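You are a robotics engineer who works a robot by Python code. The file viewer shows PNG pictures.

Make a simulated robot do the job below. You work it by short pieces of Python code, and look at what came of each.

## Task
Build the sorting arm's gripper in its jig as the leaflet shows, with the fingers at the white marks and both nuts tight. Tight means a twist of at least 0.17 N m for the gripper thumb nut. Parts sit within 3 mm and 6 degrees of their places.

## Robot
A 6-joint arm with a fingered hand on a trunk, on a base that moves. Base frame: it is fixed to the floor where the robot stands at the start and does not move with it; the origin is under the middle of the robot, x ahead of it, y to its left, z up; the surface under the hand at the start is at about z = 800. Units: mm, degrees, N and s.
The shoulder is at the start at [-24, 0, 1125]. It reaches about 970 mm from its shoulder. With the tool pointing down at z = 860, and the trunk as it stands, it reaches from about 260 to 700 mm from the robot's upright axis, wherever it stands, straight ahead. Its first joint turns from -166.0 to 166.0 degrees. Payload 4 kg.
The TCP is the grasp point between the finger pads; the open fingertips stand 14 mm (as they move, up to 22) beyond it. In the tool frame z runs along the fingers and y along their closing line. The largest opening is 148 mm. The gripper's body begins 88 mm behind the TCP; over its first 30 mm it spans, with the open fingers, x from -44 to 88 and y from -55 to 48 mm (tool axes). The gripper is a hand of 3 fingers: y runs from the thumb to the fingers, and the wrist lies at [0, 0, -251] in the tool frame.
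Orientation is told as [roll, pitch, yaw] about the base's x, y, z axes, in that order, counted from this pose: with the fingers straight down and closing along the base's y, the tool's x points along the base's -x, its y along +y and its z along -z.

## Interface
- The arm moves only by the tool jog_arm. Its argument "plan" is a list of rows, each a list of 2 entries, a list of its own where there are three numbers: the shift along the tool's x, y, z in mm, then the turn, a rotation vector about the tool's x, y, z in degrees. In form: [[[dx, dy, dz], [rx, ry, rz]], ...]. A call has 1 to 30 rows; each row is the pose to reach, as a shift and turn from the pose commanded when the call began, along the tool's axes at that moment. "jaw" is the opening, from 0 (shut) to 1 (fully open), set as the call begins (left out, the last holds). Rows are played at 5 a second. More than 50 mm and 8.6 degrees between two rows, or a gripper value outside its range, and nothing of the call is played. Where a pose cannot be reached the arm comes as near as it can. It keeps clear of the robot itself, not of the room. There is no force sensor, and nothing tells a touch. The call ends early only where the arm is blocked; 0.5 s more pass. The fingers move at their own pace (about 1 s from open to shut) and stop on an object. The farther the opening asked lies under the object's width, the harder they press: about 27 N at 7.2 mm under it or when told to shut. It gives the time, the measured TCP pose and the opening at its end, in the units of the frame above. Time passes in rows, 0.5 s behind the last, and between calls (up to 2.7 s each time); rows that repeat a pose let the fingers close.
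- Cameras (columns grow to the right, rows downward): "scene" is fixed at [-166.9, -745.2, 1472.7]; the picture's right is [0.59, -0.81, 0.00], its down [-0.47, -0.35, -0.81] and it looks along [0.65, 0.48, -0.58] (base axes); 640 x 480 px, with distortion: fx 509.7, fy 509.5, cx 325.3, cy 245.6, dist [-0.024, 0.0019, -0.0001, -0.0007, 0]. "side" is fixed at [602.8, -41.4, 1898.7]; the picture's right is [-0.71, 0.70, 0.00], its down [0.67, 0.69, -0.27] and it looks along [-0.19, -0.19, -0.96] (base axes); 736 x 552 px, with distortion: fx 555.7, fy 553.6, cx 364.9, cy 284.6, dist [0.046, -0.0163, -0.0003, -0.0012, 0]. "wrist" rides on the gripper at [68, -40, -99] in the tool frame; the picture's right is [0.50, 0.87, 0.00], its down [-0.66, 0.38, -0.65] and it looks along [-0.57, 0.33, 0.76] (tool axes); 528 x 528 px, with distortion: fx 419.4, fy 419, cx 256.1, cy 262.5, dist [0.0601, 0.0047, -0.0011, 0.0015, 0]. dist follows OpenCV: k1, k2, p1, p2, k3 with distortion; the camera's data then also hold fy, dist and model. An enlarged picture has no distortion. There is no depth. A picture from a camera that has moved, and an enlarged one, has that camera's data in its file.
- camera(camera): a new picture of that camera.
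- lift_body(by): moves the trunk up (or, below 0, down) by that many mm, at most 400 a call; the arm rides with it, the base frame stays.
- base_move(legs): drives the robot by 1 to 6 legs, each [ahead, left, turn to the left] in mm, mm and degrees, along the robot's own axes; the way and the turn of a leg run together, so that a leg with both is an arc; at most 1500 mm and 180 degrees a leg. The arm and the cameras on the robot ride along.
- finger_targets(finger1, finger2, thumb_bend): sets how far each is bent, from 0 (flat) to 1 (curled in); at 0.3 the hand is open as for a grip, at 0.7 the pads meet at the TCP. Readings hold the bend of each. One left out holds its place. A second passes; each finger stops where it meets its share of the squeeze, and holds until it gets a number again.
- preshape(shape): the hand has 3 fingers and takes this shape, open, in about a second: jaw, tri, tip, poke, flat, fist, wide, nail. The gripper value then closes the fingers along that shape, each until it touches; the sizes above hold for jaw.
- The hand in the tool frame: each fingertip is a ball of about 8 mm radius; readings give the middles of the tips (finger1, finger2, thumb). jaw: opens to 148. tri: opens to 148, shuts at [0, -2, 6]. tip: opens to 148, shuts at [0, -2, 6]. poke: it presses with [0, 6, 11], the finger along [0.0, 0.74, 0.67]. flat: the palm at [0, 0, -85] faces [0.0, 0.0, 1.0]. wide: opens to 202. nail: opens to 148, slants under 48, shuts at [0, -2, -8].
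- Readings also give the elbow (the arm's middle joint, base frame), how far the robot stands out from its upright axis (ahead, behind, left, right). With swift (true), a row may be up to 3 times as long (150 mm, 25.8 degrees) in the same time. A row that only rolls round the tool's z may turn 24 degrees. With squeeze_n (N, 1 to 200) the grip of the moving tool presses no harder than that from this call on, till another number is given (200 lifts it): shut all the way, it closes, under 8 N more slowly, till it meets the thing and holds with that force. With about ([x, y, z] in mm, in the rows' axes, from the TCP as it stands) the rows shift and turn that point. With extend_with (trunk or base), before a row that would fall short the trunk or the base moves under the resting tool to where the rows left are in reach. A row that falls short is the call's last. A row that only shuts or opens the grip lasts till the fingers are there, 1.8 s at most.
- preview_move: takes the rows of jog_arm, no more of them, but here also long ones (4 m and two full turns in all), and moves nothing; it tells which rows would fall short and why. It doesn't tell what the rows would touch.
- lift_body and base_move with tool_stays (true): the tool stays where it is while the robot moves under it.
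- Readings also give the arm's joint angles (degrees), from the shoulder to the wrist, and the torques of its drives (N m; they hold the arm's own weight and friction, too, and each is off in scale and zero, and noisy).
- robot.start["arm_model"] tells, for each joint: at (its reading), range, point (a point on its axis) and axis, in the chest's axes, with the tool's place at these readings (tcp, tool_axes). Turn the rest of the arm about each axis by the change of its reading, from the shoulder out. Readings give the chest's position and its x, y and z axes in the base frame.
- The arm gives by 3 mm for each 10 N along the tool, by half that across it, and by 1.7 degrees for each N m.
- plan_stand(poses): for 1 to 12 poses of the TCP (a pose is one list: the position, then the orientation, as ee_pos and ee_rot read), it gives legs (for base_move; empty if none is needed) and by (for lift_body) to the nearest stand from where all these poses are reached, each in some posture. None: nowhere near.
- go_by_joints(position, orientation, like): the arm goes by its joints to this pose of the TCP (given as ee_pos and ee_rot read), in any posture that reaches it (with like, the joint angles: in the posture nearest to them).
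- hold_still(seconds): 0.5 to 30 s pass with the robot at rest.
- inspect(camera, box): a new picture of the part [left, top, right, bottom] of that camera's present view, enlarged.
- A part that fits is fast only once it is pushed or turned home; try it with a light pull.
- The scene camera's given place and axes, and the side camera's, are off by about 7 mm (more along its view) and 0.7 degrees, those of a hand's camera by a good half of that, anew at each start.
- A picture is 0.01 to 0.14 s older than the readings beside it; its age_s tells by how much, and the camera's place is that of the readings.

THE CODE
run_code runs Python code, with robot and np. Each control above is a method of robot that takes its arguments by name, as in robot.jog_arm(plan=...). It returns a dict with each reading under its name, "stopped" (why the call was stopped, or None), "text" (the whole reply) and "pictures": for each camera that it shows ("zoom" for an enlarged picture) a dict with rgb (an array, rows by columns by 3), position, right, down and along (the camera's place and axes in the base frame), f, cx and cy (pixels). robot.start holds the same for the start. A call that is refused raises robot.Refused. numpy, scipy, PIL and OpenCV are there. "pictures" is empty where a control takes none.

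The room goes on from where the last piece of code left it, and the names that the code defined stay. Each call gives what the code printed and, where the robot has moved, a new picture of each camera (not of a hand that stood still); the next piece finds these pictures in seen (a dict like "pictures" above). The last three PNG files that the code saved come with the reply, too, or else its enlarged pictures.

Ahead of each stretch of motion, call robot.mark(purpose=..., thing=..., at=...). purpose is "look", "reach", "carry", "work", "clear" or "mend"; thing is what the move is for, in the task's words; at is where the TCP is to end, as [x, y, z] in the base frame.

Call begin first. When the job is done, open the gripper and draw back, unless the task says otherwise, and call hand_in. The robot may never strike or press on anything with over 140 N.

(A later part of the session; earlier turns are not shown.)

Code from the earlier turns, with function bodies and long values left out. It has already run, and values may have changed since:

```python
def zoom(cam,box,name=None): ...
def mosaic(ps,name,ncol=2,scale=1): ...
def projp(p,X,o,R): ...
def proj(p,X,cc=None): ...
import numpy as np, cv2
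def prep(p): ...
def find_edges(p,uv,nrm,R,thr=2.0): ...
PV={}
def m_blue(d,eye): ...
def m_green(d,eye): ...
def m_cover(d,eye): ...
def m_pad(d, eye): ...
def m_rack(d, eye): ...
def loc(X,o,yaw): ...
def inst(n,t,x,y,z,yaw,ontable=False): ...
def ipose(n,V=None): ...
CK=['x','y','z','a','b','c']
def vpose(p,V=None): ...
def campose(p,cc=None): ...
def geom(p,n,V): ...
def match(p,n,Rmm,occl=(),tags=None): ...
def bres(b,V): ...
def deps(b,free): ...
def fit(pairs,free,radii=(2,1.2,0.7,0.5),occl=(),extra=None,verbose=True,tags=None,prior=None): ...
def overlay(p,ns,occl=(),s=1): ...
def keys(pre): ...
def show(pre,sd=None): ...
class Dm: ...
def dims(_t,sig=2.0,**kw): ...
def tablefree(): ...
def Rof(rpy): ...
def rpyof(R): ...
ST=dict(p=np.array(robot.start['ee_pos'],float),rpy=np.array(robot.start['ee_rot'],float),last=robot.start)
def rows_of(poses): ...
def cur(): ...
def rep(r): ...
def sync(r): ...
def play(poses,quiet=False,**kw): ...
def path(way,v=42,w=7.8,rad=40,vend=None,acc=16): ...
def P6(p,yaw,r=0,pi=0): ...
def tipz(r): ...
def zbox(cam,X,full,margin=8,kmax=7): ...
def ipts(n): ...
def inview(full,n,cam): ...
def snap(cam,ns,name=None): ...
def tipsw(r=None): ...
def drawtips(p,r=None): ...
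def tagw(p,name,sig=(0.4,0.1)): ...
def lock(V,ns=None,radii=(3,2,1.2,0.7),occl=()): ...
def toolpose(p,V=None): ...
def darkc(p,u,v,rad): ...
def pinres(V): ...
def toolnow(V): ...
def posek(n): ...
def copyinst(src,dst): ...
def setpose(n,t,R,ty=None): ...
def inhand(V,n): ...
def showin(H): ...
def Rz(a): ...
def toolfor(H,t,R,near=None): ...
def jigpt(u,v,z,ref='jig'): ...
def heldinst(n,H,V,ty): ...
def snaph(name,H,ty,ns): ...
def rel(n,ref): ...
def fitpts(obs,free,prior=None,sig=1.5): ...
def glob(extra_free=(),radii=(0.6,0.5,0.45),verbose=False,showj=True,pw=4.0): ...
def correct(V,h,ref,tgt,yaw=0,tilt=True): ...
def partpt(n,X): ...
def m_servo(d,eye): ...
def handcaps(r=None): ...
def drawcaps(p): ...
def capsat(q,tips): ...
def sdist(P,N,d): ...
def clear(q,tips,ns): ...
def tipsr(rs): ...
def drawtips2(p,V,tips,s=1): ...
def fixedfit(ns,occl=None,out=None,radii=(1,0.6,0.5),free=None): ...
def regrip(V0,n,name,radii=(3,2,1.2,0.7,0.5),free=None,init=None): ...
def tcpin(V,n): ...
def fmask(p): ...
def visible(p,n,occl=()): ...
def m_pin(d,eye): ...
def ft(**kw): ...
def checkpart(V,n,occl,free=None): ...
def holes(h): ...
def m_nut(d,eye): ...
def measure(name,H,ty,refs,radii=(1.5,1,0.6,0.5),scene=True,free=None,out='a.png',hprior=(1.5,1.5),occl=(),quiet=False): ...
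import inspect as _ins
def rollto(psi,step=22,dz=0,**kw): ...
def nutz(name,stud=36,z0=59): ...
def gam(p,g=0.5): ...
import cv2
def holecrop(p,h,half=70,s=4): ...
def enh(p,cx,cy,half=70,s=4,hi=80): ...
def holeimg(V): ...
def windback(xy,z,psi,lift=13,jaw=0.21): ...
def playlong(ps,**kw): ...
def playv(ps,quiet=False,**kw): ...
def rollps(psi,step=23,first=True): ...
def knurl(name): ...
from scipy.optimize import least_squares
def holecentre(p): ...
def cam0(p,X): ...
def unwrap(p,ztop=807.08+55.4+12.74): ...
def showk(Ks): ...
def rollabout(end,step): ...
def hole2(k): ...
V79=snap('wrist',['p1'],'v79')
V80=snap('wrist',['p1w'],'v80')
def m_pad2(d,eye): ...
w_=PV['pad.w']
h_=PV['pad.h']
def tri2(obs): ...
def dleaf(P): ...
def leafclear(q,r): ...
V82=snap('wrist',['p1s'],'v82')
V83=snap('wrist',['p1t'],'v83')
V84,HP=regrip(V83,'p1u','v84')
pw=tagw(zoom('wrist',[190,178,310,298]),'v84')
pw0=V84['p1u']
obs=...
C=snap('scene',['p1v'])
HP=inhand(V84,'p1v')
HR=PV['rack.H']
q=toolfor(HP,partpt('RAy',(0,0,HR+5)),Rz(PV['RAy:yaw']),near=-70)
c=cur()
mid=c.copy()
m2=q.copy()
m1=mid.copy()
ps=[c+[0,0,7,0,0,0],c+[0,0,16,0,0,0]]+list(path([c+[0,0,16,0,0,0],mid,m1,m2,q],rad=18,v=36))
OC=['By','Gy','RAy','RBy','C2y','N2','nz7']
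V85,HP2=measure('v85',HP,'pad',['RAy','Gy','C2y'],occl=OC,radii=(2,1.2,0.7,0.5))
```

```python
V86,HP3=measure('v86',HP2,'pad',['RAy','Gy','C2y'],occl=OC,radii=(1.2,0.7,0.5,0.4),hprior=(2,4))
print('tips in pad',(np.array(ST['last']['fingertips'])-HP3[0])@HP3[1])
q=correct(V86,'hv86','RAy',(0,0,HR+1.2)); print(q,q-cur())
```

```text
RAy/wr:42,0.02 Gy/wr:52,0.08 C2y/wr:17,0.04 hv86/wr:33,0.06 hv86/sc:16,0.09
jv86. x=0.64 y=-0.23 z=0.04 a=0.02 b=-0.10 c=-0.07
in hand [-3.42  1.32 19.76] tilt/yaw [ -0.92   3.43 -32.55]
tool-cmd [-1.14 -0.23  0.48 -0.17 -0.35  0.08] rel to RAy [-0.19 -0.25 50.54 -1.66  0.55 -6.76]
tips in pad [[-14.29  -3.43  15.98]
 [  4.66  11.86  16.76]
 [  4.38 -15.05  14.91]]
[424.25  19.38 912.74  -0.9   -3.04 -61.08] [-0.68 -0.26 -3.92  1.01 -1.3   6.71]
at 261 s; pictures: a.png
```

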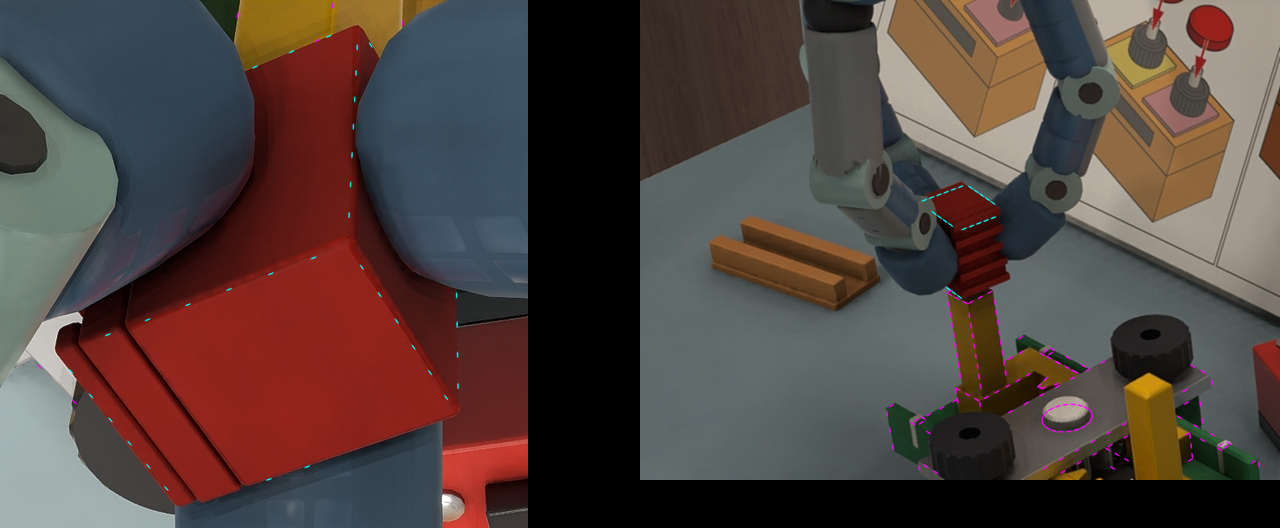

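```python
c=cur(); r=play([c+0.55*(q-c),q])
V87,HP4=measure('v87',HP3,'pad',['RAy','Gy','C2y'],occl=OC,radii=(1.2,0.7,0.5,0.4),hprior=(2,3))
e=rel('hv87','RAy')
if np.hypot(e[0],e[1])<0.9 and np.abs(e[3:5]).max()<2 and abs(e[5])<2.5:
    q=correct(V87,'hv87','RAy',(0,0,HR-7),tilt=False); c=cur(); q[:2]=c[:2]+0.6*(q[:2]-c[:2]); print(q-c)
    r=play([c+(q-c)*[a,a,b,a,a,a] for a,b in ((0.8,0.25),(1,0.6),(1,1))])
    V88,HP5=measure('v88',HP4,'pad',['RAy','Gy','C2y'],occl=OC,radii=(2,1.2,0.7,0.5,0.4),hprior=(2,3))
```

```text
t=261.4 stopped: None pos [424.2, 18.8, 913.3] rot [-0.9, -3.0, -61.0] cmd [424.25  19.38 912.74  -0.9   -3.04 -61.08] gap 18.7 bend [0.69, 0.66, 0.66]
   tips [[9.5, 5.8, 2.9], [-14.7, 8.5, 3.5], [0.1, -14.0, 4.9]] q [-20.6, 20.0, 0.0, 121.9, -11.0, 31.9, 1.0] tq [0.42, -15.58, 0.21, -3.62, 0.02, 0.34, -0.01]
RAy/wr:27,0.12 Gy/wr:45,0.14 C2y/wr:15,0.08 hv87/wr:32,0.06 hv87/sc:16,0.13
jv87. x=0.33 y=-0.28 z=-0.33 a=0.03 b=-0.03 c=-0.06
in hand [-3.04  1.02 19.05] tilt/yaw [ -0.68   2.54 -33.96]
tool-cmd [-1.13 -2.44  1.05  0.05 -0.03 -0.06] rel to RAy [ 1.89 -0.33 47.98  0.22 -0.47 -1.55]
at 261 s; pictures: scene, wrist, side, a.png
```

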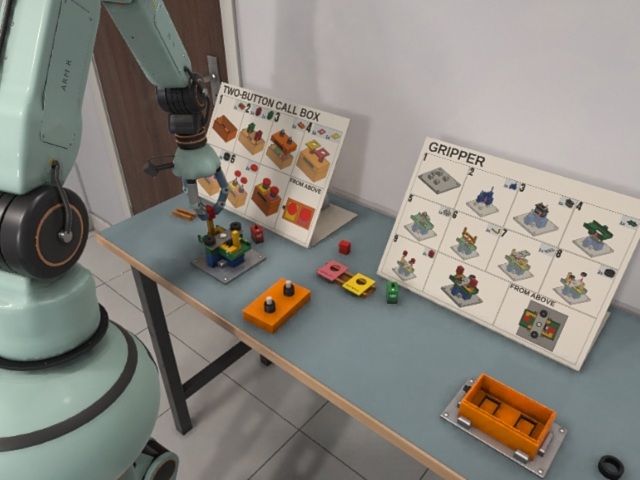

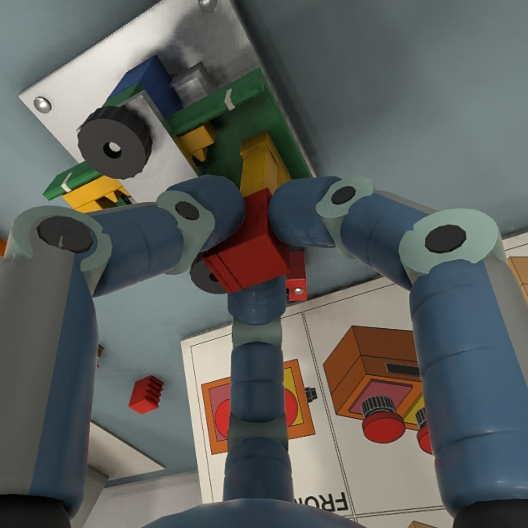

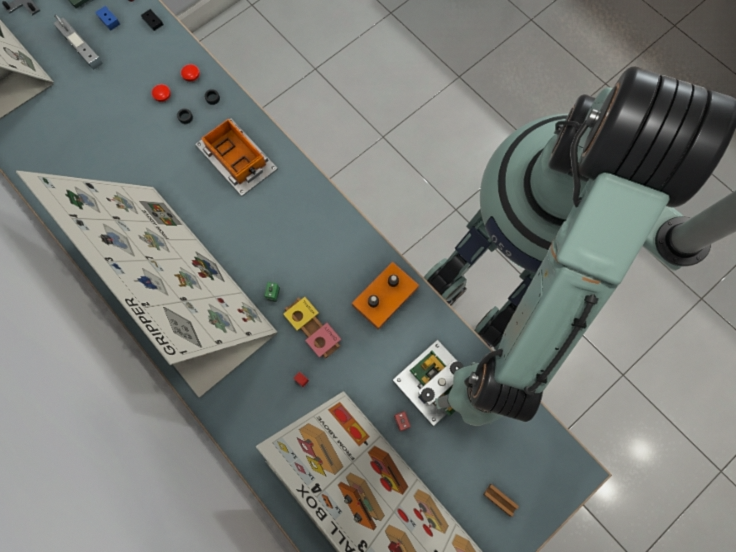

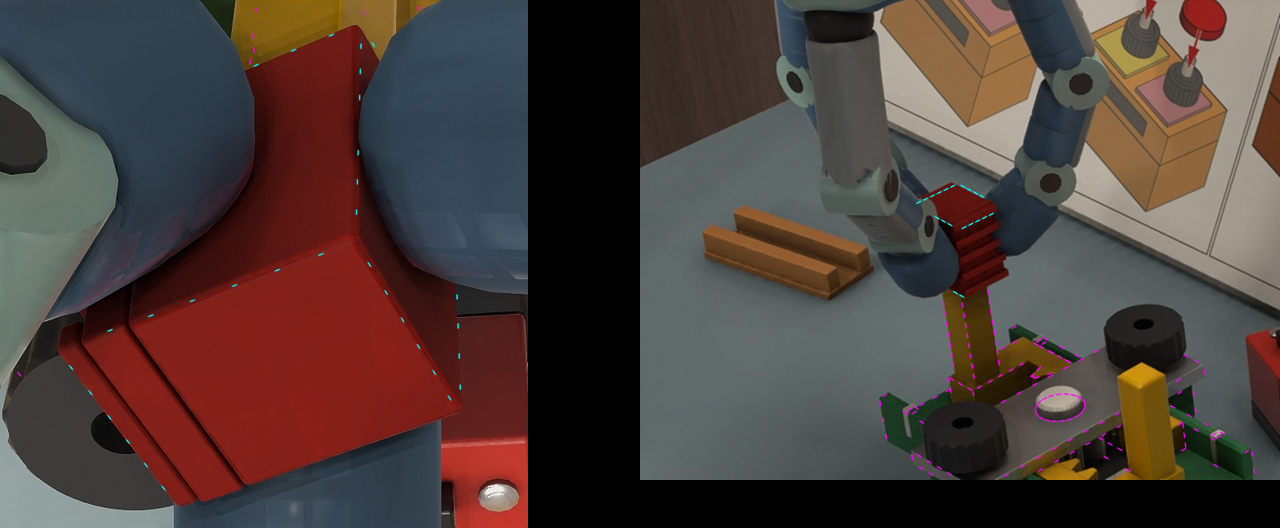

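```python
def align(V,H,ref,k0,zt=1.0,n=3):
    for k in range(n):
        h=V['h']; e=rel(h,ref)
        if np.hypot(e[0],e[1])<0.75 and np.abs(e[3:5]).max()<2 and abs(e[5])<2.5: return V,H,True
        q=correct(V,h,ref,(0,0,HR+zt),tilt=np.abs(e[3:5]).max()>=1.5); c=cur(); q[:2]=c[:2]+0.75*(q[:2]-c[:2]); print('step',q-c)
        play([q]); V,H=measure('v%d'%(k0+k),H,'pad',[ref,'Gy','C2y'],occl=OC,radii=(1.2,0.7,0.5,0.4),hprior=(2,3))
    e=rel(V['h'],ref); return V,H,np.hypot(e[0],e[1])<0.75
V88,HP5,ok=align(V87,HP4,'RAy',88,n=2)
if ok:
    q=correct(V88,V88['h'],'RAy',(0,0,HR-7),tilt=False); c=cur(); q[:2]=c[:2]+0.5*(q[:2]-c[:2]); print(q-c)
    r=play([c+(q-c)*[a,a,b,a,a,a] for a,b in ((0.8,0.25),(1,0.6),(1,1))])
    V91,HP6=measure('v91',HP5,'pad',['RAy','Gy','C2y'],occl=OC,radii=(2,1.2,0.7,0.5,0.4),hprior=(2,3))
```

```text
step [ 0.27  1.34 -1.45  0.    0.    1.55]
t=262.1 stopped: None pos [422.9, 20.2, 911.5] rot [-1.0, -3.0, -59.5] cmd [424.52  20.72 911.29  -0.9   -3.04 -59.53] gap 19.7 bend [0.69, 0.66, 0.65]
   tips [[11.4, 6.8, 4.0], [-14.7, 8.5, 3.5], [0.1, -14.0, 4.9]] q [-20.7, 20.3, 0.0, 121.9, -11.1, 31.7, -0.3] tq [0.84, -15.42, 0.18, -4.04, 0.08, 0.29, -0.03]
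RAy/wr:25,0.19 Gy/wr:48,0.13 C2y/wr:16,0.10 hv88/wr:32,0.06 hv88/sc:16,0.14
jv88. x=0.39 y=0.14 z=-0.74 a=0.04 b=0.01 c=0.06
in hand [-3.37  0.73 19.11] tilt/yaw [ -1.4    1.06 -34.3 ]
tool-cmd [-0.77 -1.58 -0.3  -0.12 -0.01  0.02] rel to RAy [ 0.03  0.15 45.13 -0.64 -2.02 -0.3 ]
step [-0.29 -0.48  1.48  1.59  1.38  0.24]
t=262.7 stopped: None pos [425.1, 19.3, 914.2] rot [0.5, -1.8, -59.2] cmd [424.23  20.25 912.76   0.68  -1.66 -59.28] gap 19.7 bend [0.69, 0.66, 0.65]
   tips [[11.4, 6.8, 4.0], [-14.7, 8.5, 3.5], [0.1, -14.0, 4.9]] q [-19.7, 19.5, 0.0, 122.7, -8.5, 30.1, -3.9] tq [0.32, -15.28, -0.08, -3.65, -0.04, 0.3, 0.02]
RAy/wr:40,0.02 Gy/wr:49,0.08 C2y/wr:20,0.08 hv89/wr:29,0.04 hv89/sc:11,0.04
jv89. x=-0.84 y=0.97 z=0.55 a=-0.01 b=0.04 c=-0.04
in hand [-0.88  0.78 16.75] tilt/yaw [ -0.6    4.24 -32.21]
tool-cmd [ 0.62 -0.91  0.92 -0.22 -0.2   0.08] rel to RAy [-2.98  0.02 50.04  0.68  2.93  2.22]
at 263 s; pictures: scene, wrist, side, a.png
```

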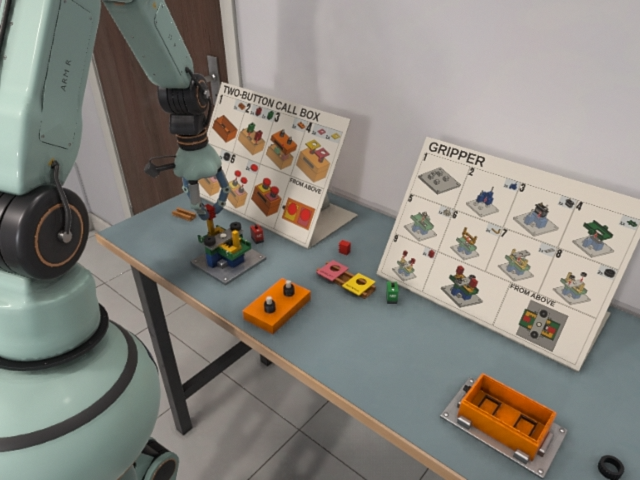

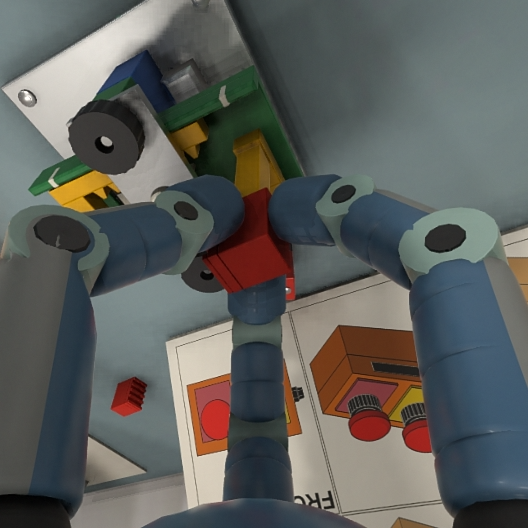

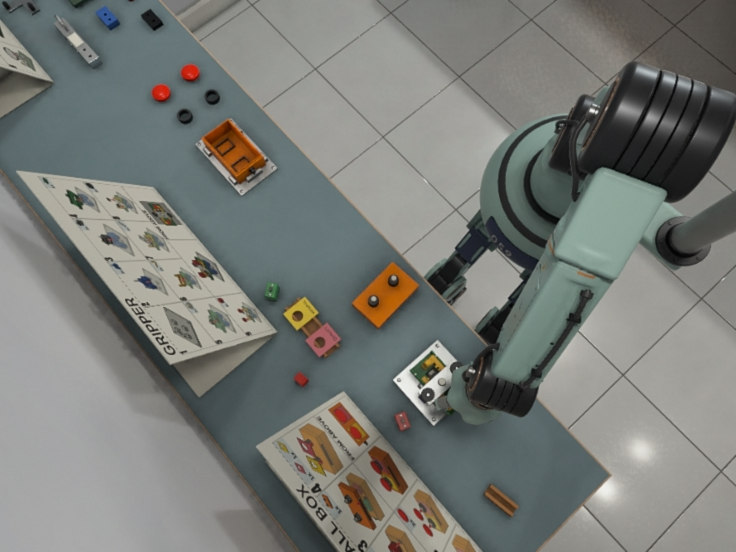

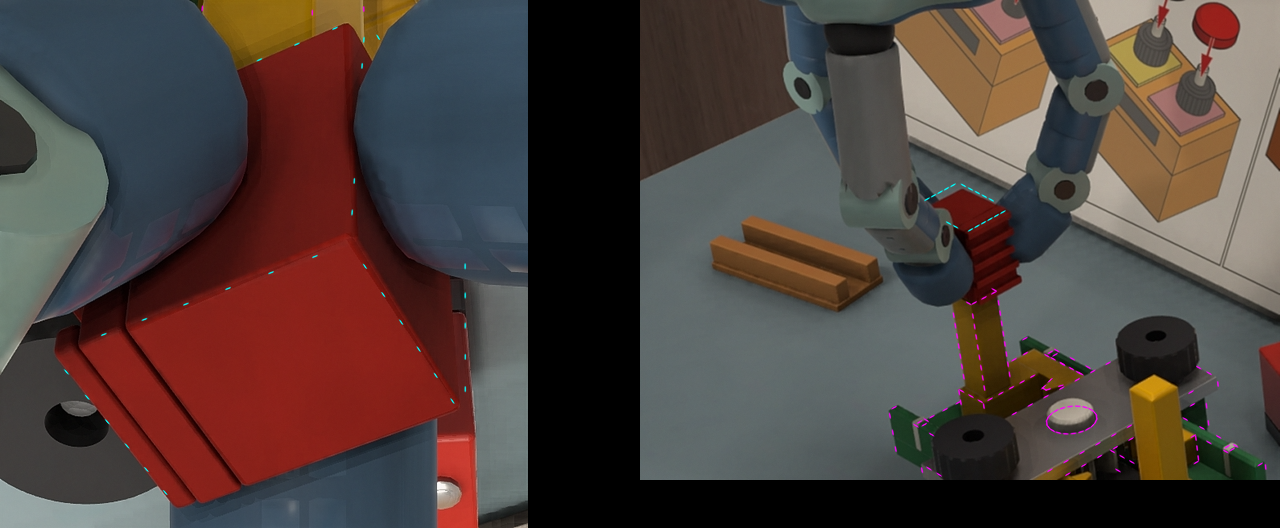

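```python
def redpic(p):
    a=p['rgb'].astype(np.float32); R_,G_,B_=a[...,0],a[...,1],a[...,2]
    v=np.clip((R_-1.25*np.maximum(G_,B_))/(R_+12)/0.55,0,1)*220
    q={k:x for k,x in p.items() if k not in ('rgb',) and not isinstance(x,np.ndarray) or k in ('position','right','down','along')}
    q['rgb']=np.repeat(v.astype(np.uint8)[...,None],3,2); return q
print([ (k,type(v).__name__, getattr(v,'shape',None)) for k,v in V88['hv89'].items()])
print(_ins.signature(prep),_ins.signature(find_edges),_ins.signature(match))
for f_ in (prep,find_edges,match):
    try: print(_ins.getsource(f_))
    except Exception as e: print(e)
pw=V88['hv89']; ps_=V88['scene']
pz=zoom('scene',[196,198,228,230])
mosaic([redpic(pw),redpic(ps_),gam(pz,0.6),gam(pw,0.7)],'a.png')
```

```text
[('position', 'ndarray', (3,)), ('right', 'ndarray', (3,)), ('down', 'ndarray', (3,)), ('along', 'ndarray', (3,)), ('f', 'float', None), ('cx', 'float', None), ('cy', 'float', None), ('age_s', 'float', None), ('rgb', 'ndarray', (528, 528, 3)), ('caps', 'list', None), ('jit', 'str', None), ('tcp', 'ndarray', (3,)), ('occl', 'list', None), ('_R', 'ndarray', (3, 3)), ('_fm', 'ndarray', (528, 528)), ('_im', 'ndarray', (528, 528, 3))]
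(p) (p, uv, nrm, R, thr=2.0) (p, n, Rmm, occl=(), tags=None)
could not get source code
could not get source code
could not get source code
at 263 s; pictures: a.png
```

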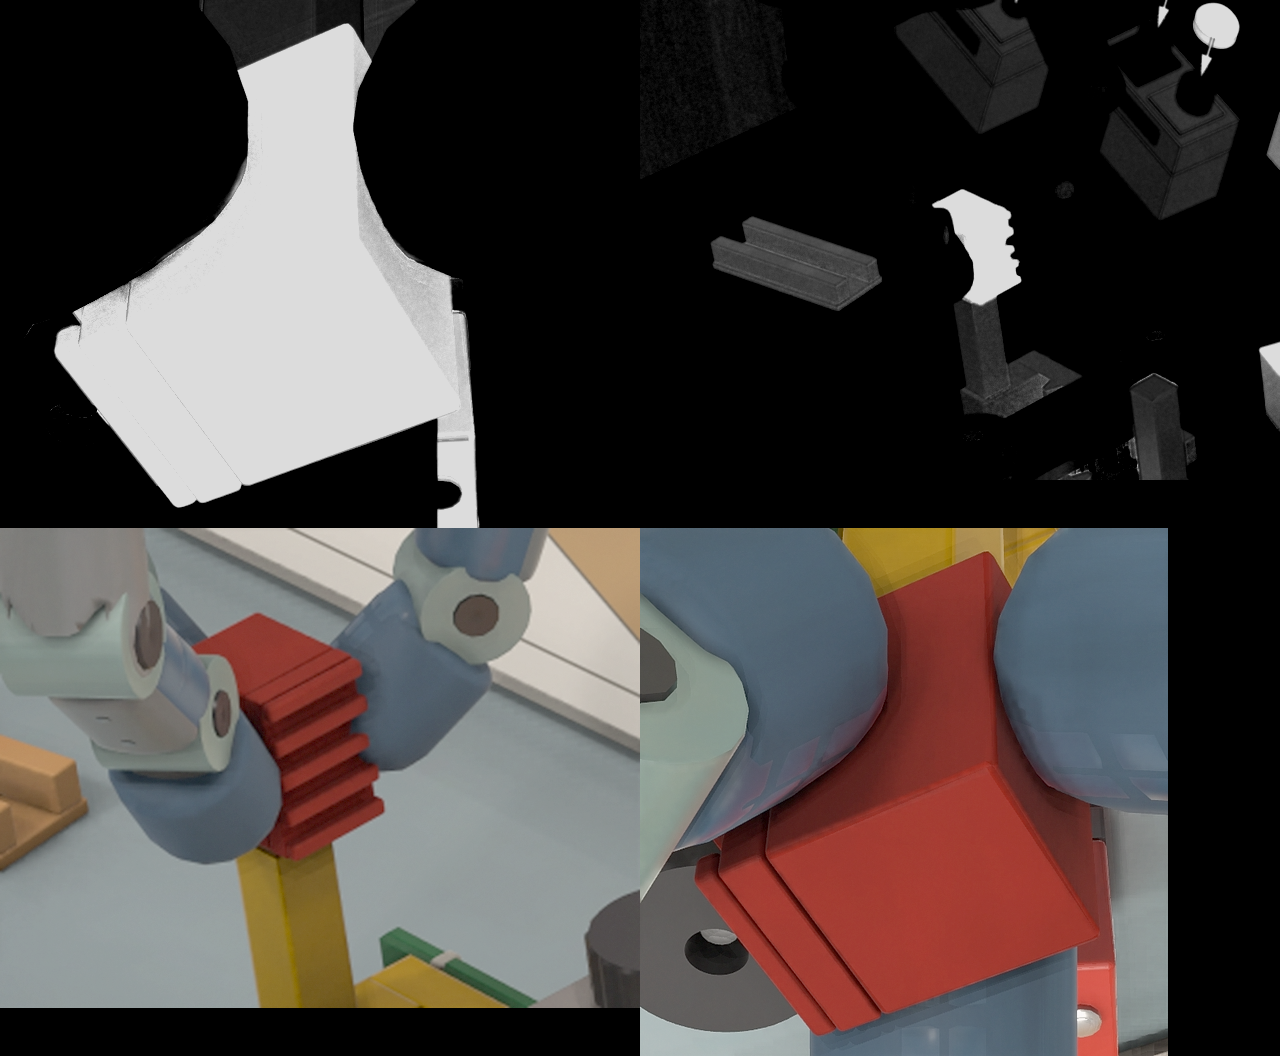

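```python
_dirs=np.array([[np.cos(a)*np.cos(b),np.sin(a)*np.cos(b),np.sin(b)] for a in np.radians([0,30,60,90]) for b in np.radians([0,30,60,90])])
def rbox(lo,hi,rho):
    lo=np.array(lo,float); hi=np.array(hi,float); c=(lo+hi)/2; e=(hi-lo)/2-rho
    S=np.array([[i,j,k] for i in(-1,1) for j in(-1,1) for k in(-1,1)])
    return (c+S[:,None]*(e+rho*_dirs[None])).reshape(-1,3)
PD=dict(w=8.5,h=25.5,rho=0.7,a=12.0,b=13.8,rt=2.6,z0=0.3,rw=8.5)
def padboxes(D):
    w,h=D['w'],D['h']; B=[rbox((-w,-w,0),(w,w,h),D['rho']),rbox((w,-w,0),(D['a'],w,h),D['rho'])]
    for z in np.linspace(D['z0'],h-D['z0']-D['rt'],5): B.append(rbox((D['a']-0.3,-D['rw'],z),(D['b'],D['rw'],z+D['rt']),0.55))
    return B
def outline(p,step=3):
    from skimage import measure as _m
    return None
def redpts(p,step=3):
    v=cv2.GaussianBlur(redpic(p)['rgb'][...,0].astype(np.float32),(0,0),0.7); s=4
    m=(cv2.resize(v,None,fx=s,fy=s,interpolation=cv2.INTER_LINEAR)>115).astype(np.uint8)
    m=cv2.morphologyEx(m,cv2.MORPH_CLOSE,np.ones((9,9),np.uint8))
    cs,_=cv2.findContours(m,cv2.RETR_EXTERNAL,cv2.CHAIN_APPROX_NONE)
    P=np.vstack([c[::step*s,0] for c in cs if len(c)>100]).astype(float); P=(P+0.5)/s-0.5
    H_,W_=v.shape; return P[(P[:,0]>2)&(P[:,1]>2)&(P[:,0]<W_-3)&(P[:,1]<H_-3)]
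def sdpoly(U,P):
    hull=U[cv2.convexHull(U.astype(np.float32),returnPoints=False)[:,0]]
    A=hull; E=np.roll(hull,-1,0)-A; L=np.linalg.norm(E,axis=1); k=L>1e-6; A,E,L=A[k],E[k],L[k]
    N=np.c_[E[:,1],-E[:,0]]/L[:,None]; N*=np.sign(((A-hull.mean(0))*N).sum(1))[:,None]
    return ((P[:,None]-A[None])*N[None]).sum(2).max(1)
def silres(p,n,P,V,B):
    t,R=ipose(n,V); o,Rc=vpose(p,V); sc=p['f']/np.linalg.norm(t-o)
    return np.min([sdpoly(projp(p,t+b@R.T,o,Rc),P) for b in B],0)/sc
def silfit(prs,free,prior,D=None,dfree=(),gates=(1.5,0.8,0.4,0.25),pts=None):
    D=dict(D or PD); PP=[p.setdefault('_red',redpts(p,3 if p['f']/np.linalg.norm(ipose(n)[0]-p['position'])>8 else 1)) for p,n in prs]
    for gate in gates:
        B=padboxes(D); sel=[P[np.abs(silres(p,n,P,PV,B))<gate] for (p,n),P in zip(prs,PP)]
        def f(x):
            V={**PV,**dict(zip(free,x))}; D2={**D,**dict(zip(dfree,x[len(free):]))}; B_=padboxes(D2) if dfree else B
            r=[silres(p,n,P,V,B_)/(gate/3)/np.sqrt(max(len(P),40)/40) for (p,n),P in zip(prs,sel)]
            return np.concatenate(r+[[(v-prior[k][0])/prior[k][1] for k,v in zip(free,x) if k in prior]])
        s=least_squares(f,[PV[k] for k in free]+[D[k] for k in dfree],loss='soft_l1',diff_step=None,x_scale=1.0,max_nfev=25); PV.update(zip(free,s.x)); D.update(zip(dfree,s.x[len(free):]))
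    print('sil',[(len(P),round(float(silres(p,n,P,PV,padboxes(D)).std()),2)) for (p,n),P in zip(prs,sel)])
    return D,sel
def silshow(p,n,D=None,scale=1):
    im=gam(p,0.7).copy(); t,R=ipose(n); o,Rc=vpose(p,PV); m=np.zeros(im.shape[:2],np.uint8)
    for b in padboxes(D or PD):
        U=projp(p,t+b@R.T,o,Rc); cv2.fillConvexPoly(m,np.round(cv2.convexHull(U.astype(np.float32))*16).astype(np.int32),1,shift=4)
    e=m-cv2.erode(m,np.ones((3,3),np.uint8)); im[e>0]=(0,255,255); return im
for a,b in (('p1x','k1'),('p1u','k2'),('p1w','k3'),('p1t','k4')): copyinst(a,b)
prs=[(V80['p1w'],'k1'),(V83['p1t'],'k2'),(V79['p1'],'k3'),(V82['p1s'],'k4')]
fr=[n+':'+k for _,n in prs for k in ('x','y','yaw')]
PD,sel=silfit(prs,fr,{k:(PV[k],2) for k in fr},dfree=('w','h','rho','a','b','rt','z0','rw')); print({k:round(v,2) for k,v in PD.items()})
for a,b in (('p1x','k1'),('p1u','k2'),('p1w','k3'),('p1t','k4')): print(rel(b,a))
mosaic([silshow(p,n) for p,n in prs],'a.png')
```

```text
sil [(423, 0.04), (389, 0.03), (400, 0.03), (376, 0.03)]
{'w': np.float64(8.42), 'h': np.float64(26.06), 'rho': np.float64(0.47), 'a': np.float64(12.18), 'b': np.float64(13.95), 'rt': np.float64(2.65), 'z0': np.float64(0.19), 'rw': np.float64(8.44)}
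[ 0.05 -0.19  0.    0.    0.   -0.56]
[-0.38 -0.07  0.    0.    0.   -0.12]
[-0.28 -0.13  0.    0.    0.   -0.55]
[-0.3  -0.02  0.    0.    0.   -0.25]
at 263 s; pictures: a.png
```

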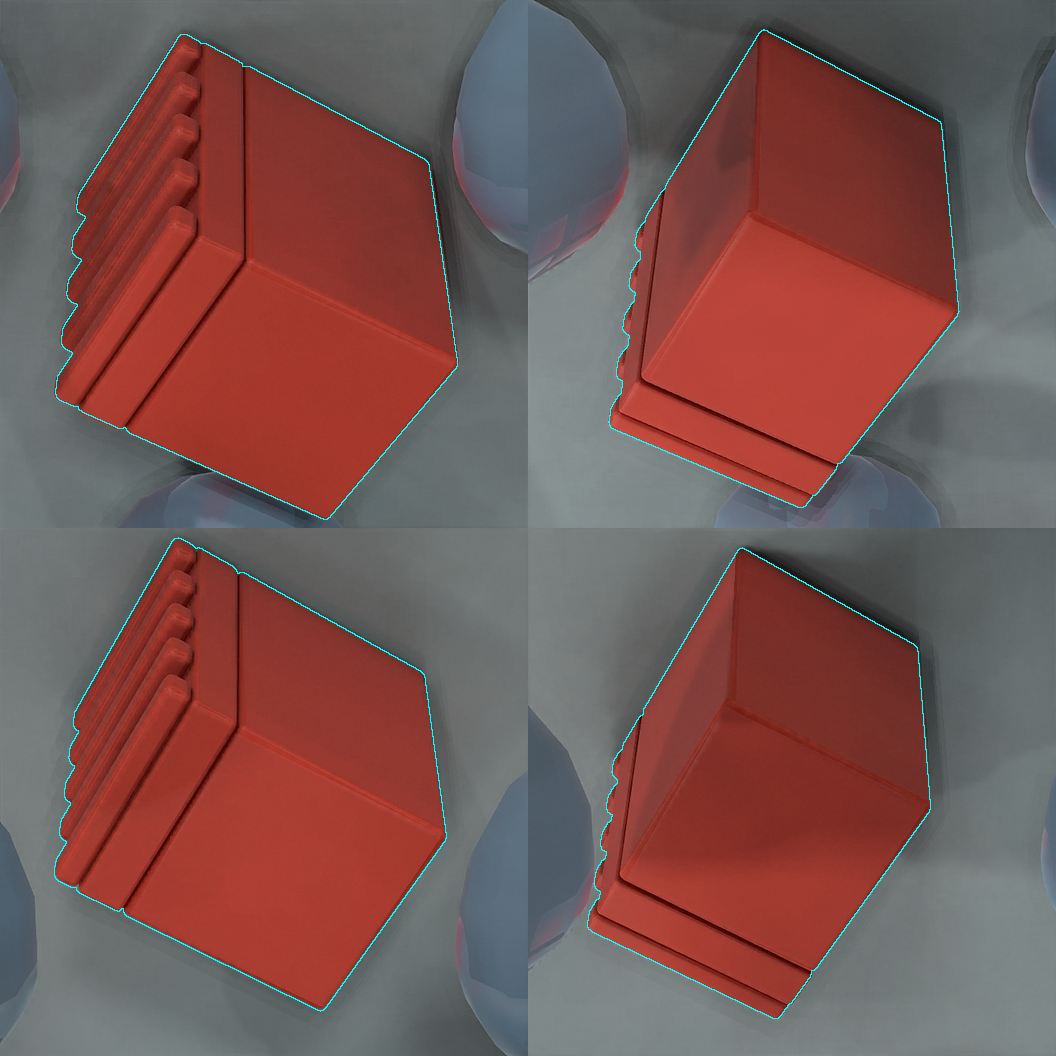

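```python
def scenezoom(X,half=17):
    full=robot.camera(camera='scene')['pictures']['scene']; u=proj(full,X[None])[0]
    return zoom('scene',[u[0]-half*4/3,u[1]-half,u[0]+half*4/3,u[1]+half])
def measpad(name,H,refs,gates=(2,1.2,0.7,0.4,0.25),quiet=False,lockrefs=True):
    V=snaph(name,H,'pad',refs); h='h'+name; copyinst('h',h); V[h]=V.pop('h'); j=V['full']['jit']
    for p in V.values(): p['occl']=[h]+OC
    prs=[(V[n],n) for n in refs if n in V]
    if prs: fit(prs,keys(j),radii=(2,1.2,0.7,0.5),verbose=not quiet,prior={j+k:(0,0.8 if k in 'xyz' else 0.1) for k in CK})
    heldinst(h,H,V,'pad'); ps_=scenezoom(partpt(h,(2,0,8))); V['scene']=ps_
    pri={k:(PV[k],3) for k in posek(h)}
    silfit([(V[h],h),(ps_,h)],posek(h),pri,gates=gates)
    V['h']=h; Hn=inhand(V,h); showin(Hn)
    if refs: show(j); print('tool-cmd',toolnow(V)-cur(),'rel to',refs[0],rel(h,refs[0]))
    ims=[silshow(V[h],h),silshow(ps_,h)]
    if refs: ims[0]=overlay({**V[h],'rgb':ims[0]},refs[:1]); ims[1]=overlay({**ps_,'rgb':ims[1],'occl':[h]+OC},refs[:1])
    mosaic(ims,'a.png'); return V,Hn
V92,HP7=measpad('v92',HP4,['RAy','Gy','C2y'])
```

```text
RAy/wr:44,0.02 Gy/wr:50,0.08 C2y/wr:19,0.05
sil [(224, 0.09), (372, 0.12)]
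in hand [-3.01  0.51 19.13] tilt/yaw [ -0.73   1.   -33.2 ]
jv92. x=-0.88 y=1.00 z=0.83 a=0.02 b=0.07 c=-0.05
tool-cmd [ 0.58 -0.89  1.2  -0.23 -0.15  0.07] rel to RAy [-1.05  1.01 48.    0.54 -0.25  1.15]
at 263 s; pictures: a.png
```

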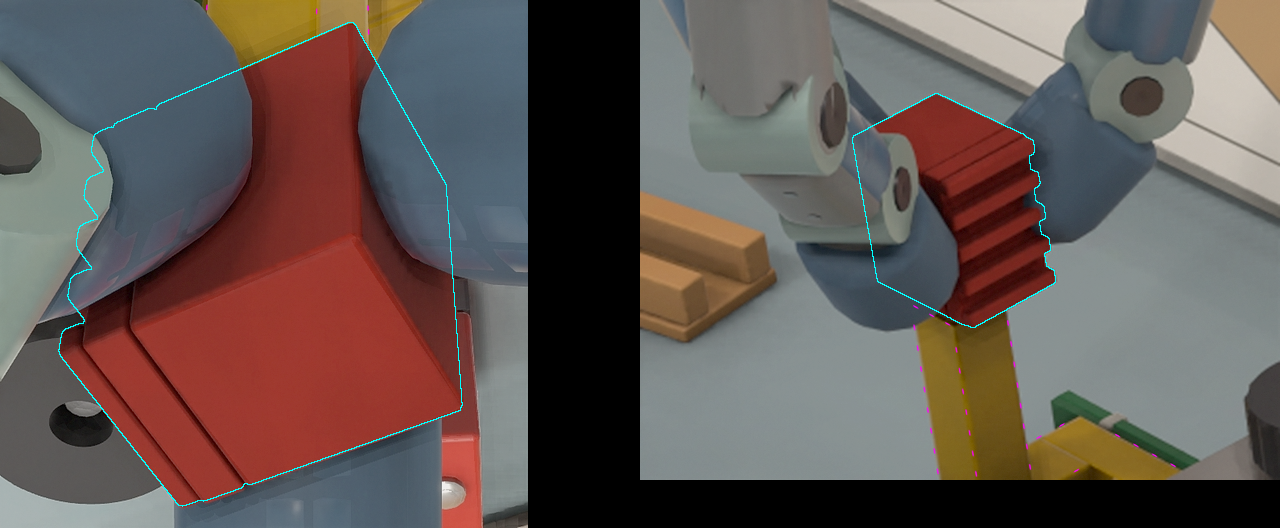

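```python
RF=['RAy','Gy','C2y']
q=correct(V92,'hv92','RAy',(0,0,HR+0.8),tilt=False); c=cur(); q[:2]=c[:2]+0.7*(q[:2]-c[:2]); print(q-c)
r=play([q]); V93,HP8=measpad('v93',HP7,RF); e=rel('hv93','RAy')
if np.abs(e[:2]).max()<0.8:
    q=correct(V93,'hv93','RAy',(0,0,HR-7),tilt=False); c=cur(); q[:2]=c[:2]+0.5*(q[:2]-c[:2]); q[5]=c[5]+0.5*(q[5]-c[5]); print(q-c)
    r=play([c+(q-c)*[a,a,b,a,a,a] for a,b in ((0.8,0.25),(1,0.6),(1,1))])
    V94,HP9=measpad('v94',HP8,RF)
```

```text
[-0.71 -0.66 -1.67  0.   -0.   -1.14]
t=263.2 stopped: None pos [423.2, 18.5, 911.2] rot [0.6, -1.8, -60.5] cmd [423.52  19.59 911.09   0.68  -1.66 -60.43] gap 19.7 bend [0.69, 0.66, 0.65]
   tips [[11.4, 6.8, 4.0], [-14.7, 8.5, 3.5], [0.1, -14.0, 4.9]] q [-19.6, 19.6, 0.0, 123.3, -8.6, 29.2, -2.5] tq [-0.24, -15.07, 0.05, -3.95, -0.02, 0.3, -0.01]
RAy/wr:36,0.02 Gy/wr:49,0.08 C2y/wr:16,0.07
sil [(228, 0.07), (391, 0.1)]
in hand [-2.98  0.51 19.02] tilt/yaw [ -0.62   0.93 -33.06]
jv93. x=0.46 y=-0.11 z=0.71 a=0.01 b=0.00 c=-0.01
tool-cmd [-0.28 -1.16 -0.35  0.02 -0.1  -0.16] rel to RAy [-0.05 -0.53 44.89  0.82 -0.14 -0.07]
[ 0.27 -0.05 -6.36  0.    0.    0.03]
t=264.1 stopped: None pos [423.0, 18.8, 905.6] rot [0.8, -1.8, -60.6] cmd [423.79  19.54 904.73   0.68  -1.66 -60.39] gap 19.7 bend [0.69, 0.66, 0.65]
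   tips [[11.4, 6.8, 4.0], [-14.7, 8.5, 3.5], [0.1, -14.0, 4.9]] q [-19.6, 20.4, 0.0, 123.3, -8.9, 28.3, -2.3] tq [0.38, -15.01, 0.37, -3.41, -0.03, 0.16, -0.01]
RAy/wr:30,0.05 Gy/wr:47,0.10 C2y/wr:16,0.09
sil [(236, 0.08), (392, 0.11)]
in hand [-3.05  0.55 19.17] tilt/yaw [ -0.81   1.09 -33.05]
jv94. x=0.44 y=-0.87 z=-0.09 a=0.02 b=-0.05 c=-0.07
tool-cmd [-0.33 -0.85  0.18  0.14 -0.21 -0.17] rel to RAy [-0.29 -0.22 38.92  0.8  -0.01 -0.04]
at 264 s; pictures: scene, wrist, side, a.png
```

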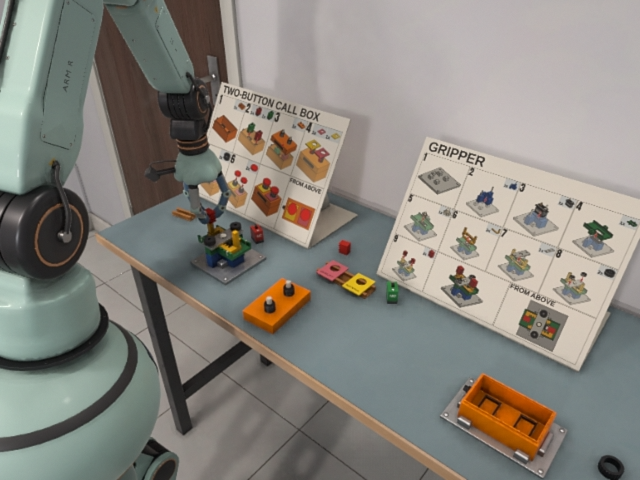

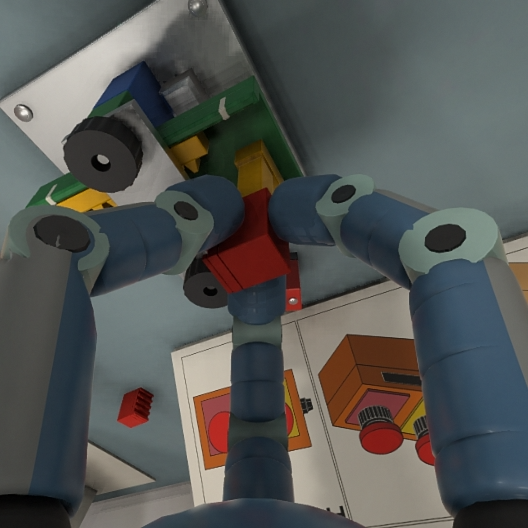

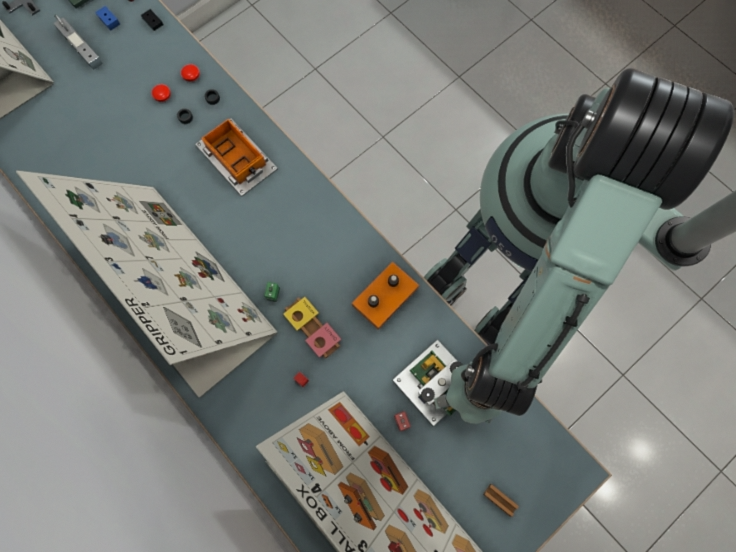

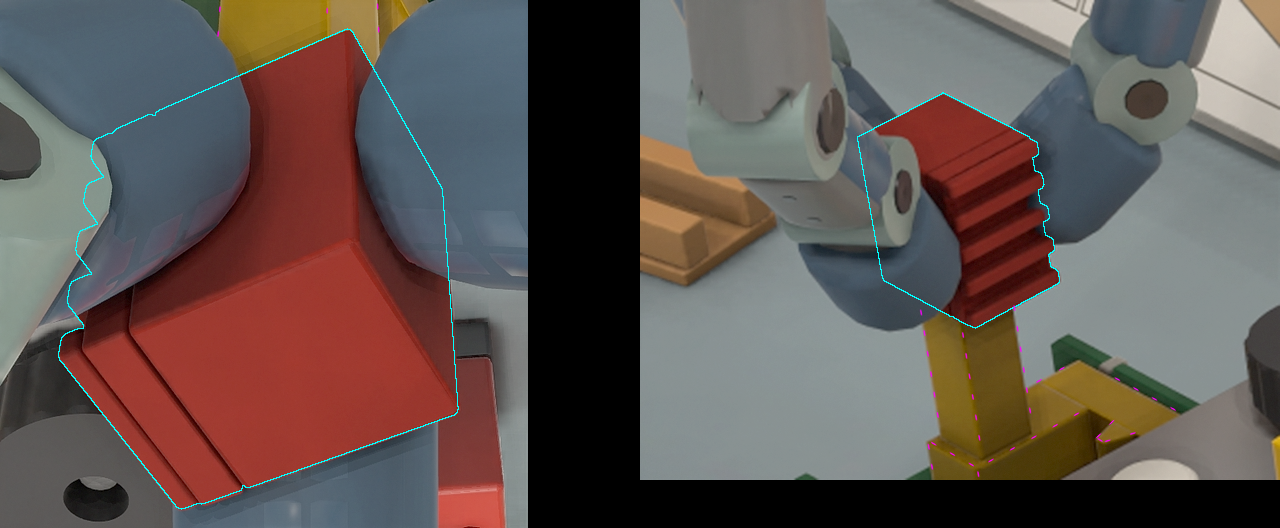

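```python
c=cur(); q=c+[0,-0.2,-12,0,0,0]
r=play([c+(q-c)*f for f in (0.25,0.55,0.8,1)])
V95,HP10=measpad('v95',HP9,RF)
```

```text
t=265.3 stopped: None pos [422.4, 18.2, 893.8] rot [0.8, -1.8, -60.6] cmd [423.79  19.34 892.73   0.68  -1.66 -60.39] gap 19.7 bend [0.69, 0.66, 0.65]
   tips [[11.4, 6.8, 4.0], [-14.7, 8.5, 3.5], [0.1, -14.0, 4.9]] q [-19.5, 22.0, 0.0, 123.5, -9.4, 26.6, -1.8] tq [0.12, -15.73, 0.48, -3.08, -0.04, 0.15, -0.02]
RAy/wr:21,0.14 Gy/wr:50,0.11 C2y/wr:18,0.08
sil [(256, 0.09), (376, 0.12)]
in hand [-3.09  0.49 19.15] tilt/yaw [ -0.88   0.79 -33.36]
jv95. x=0.77 y=0.42 z=0.16 a=0.03 b=-0.06 c=-0.04
tool-cmd [-0.67 -0.67  0.69  0.15 -0.17 -0.19] rel to RAy [-0.19 -0.61 27.45  0.72 -0.26 -0.37]
at 265 s; pictures: scene, wrist, side, a.png
```

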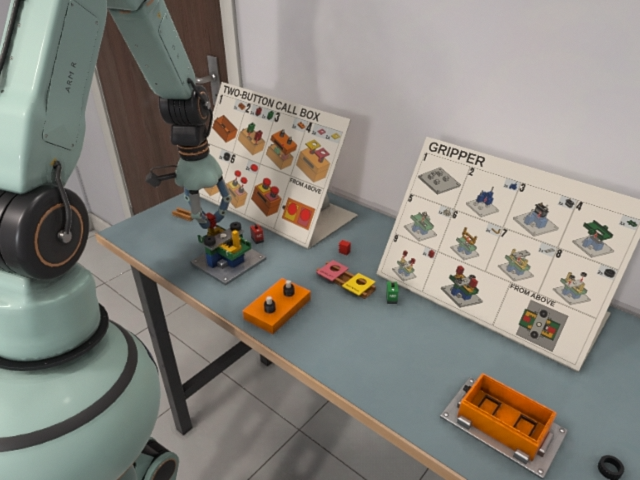

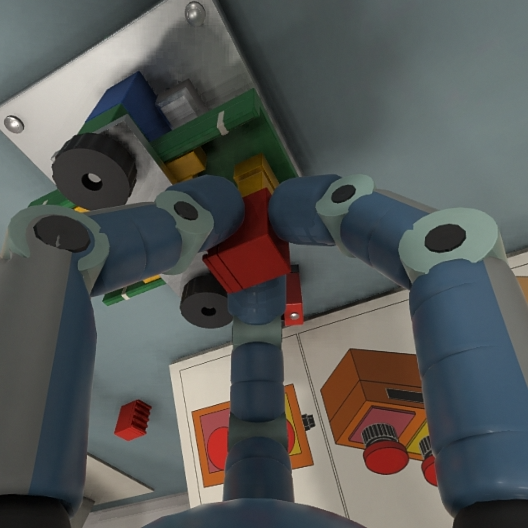

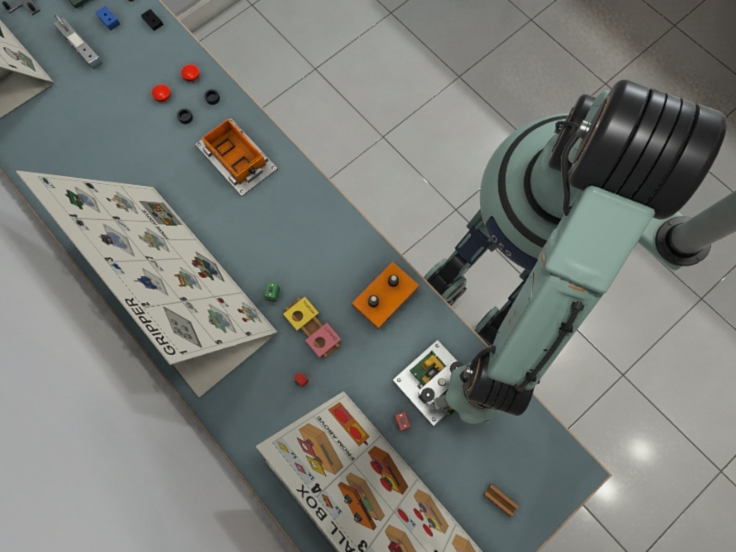

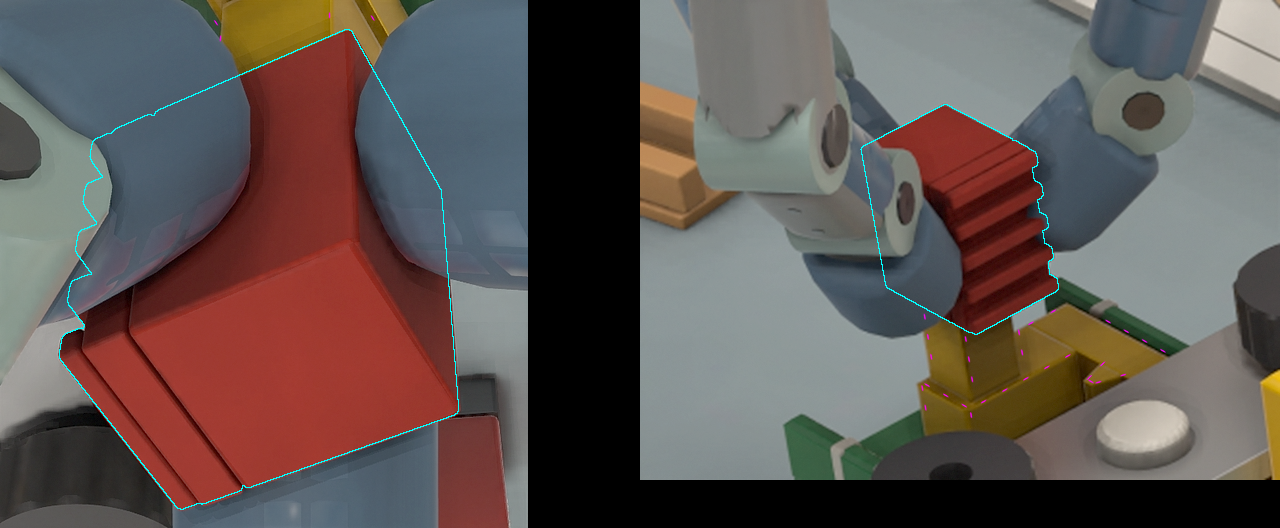

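```python
c=cur(); q=c+[0.4,0,-5.2,0,0,0]
r=play([c+(q-c)*f for f in (0.5,1)])
V96,HP11=measpad('v96',HP10,RF)
```

```text
t=266.1 stopped: None pos [424.5, 18.5, 889.7] rot [0.7, -1.9, -60.4] cmd [424.19  19.34 887.53   0.68  -1.66 -60.39] gap 19.7 bend [0.69, 0.66, 0.65]
   tips [[11.4, 6.8, 4.0], [-14.7, 8.5, 3.5], [0.0, -14.3, 3.7]] q [-19.6, 22.7, 0.0, 123.4, -9.6, 26.0, -1.5] tq [0.39, -15.13, 0.08, -3.06, -0.06, 0.12, -0.02]
RAy/wr:15,0.16 Gy/wr:49,0.13 C2y/wr:19,0.07
sil [(265, 0.09), (379, 0.13)]
in hand [-3.05  0.54 18.95] tilt/yaw [ -1.07   1.04 -33.8 ]
jv96. x=0.12 y=0.25 z=0.34 a=0.02 b=-0.09 c=-0.08
tool-cmd [-0.36  0.    0.93  0.09 -0.2  -0.29] rel to RAy [-0.95  0.05 22.69  0.51 -0.06 -0.91]
at 266 s; pictures: scene, wrist, side, a.png
```

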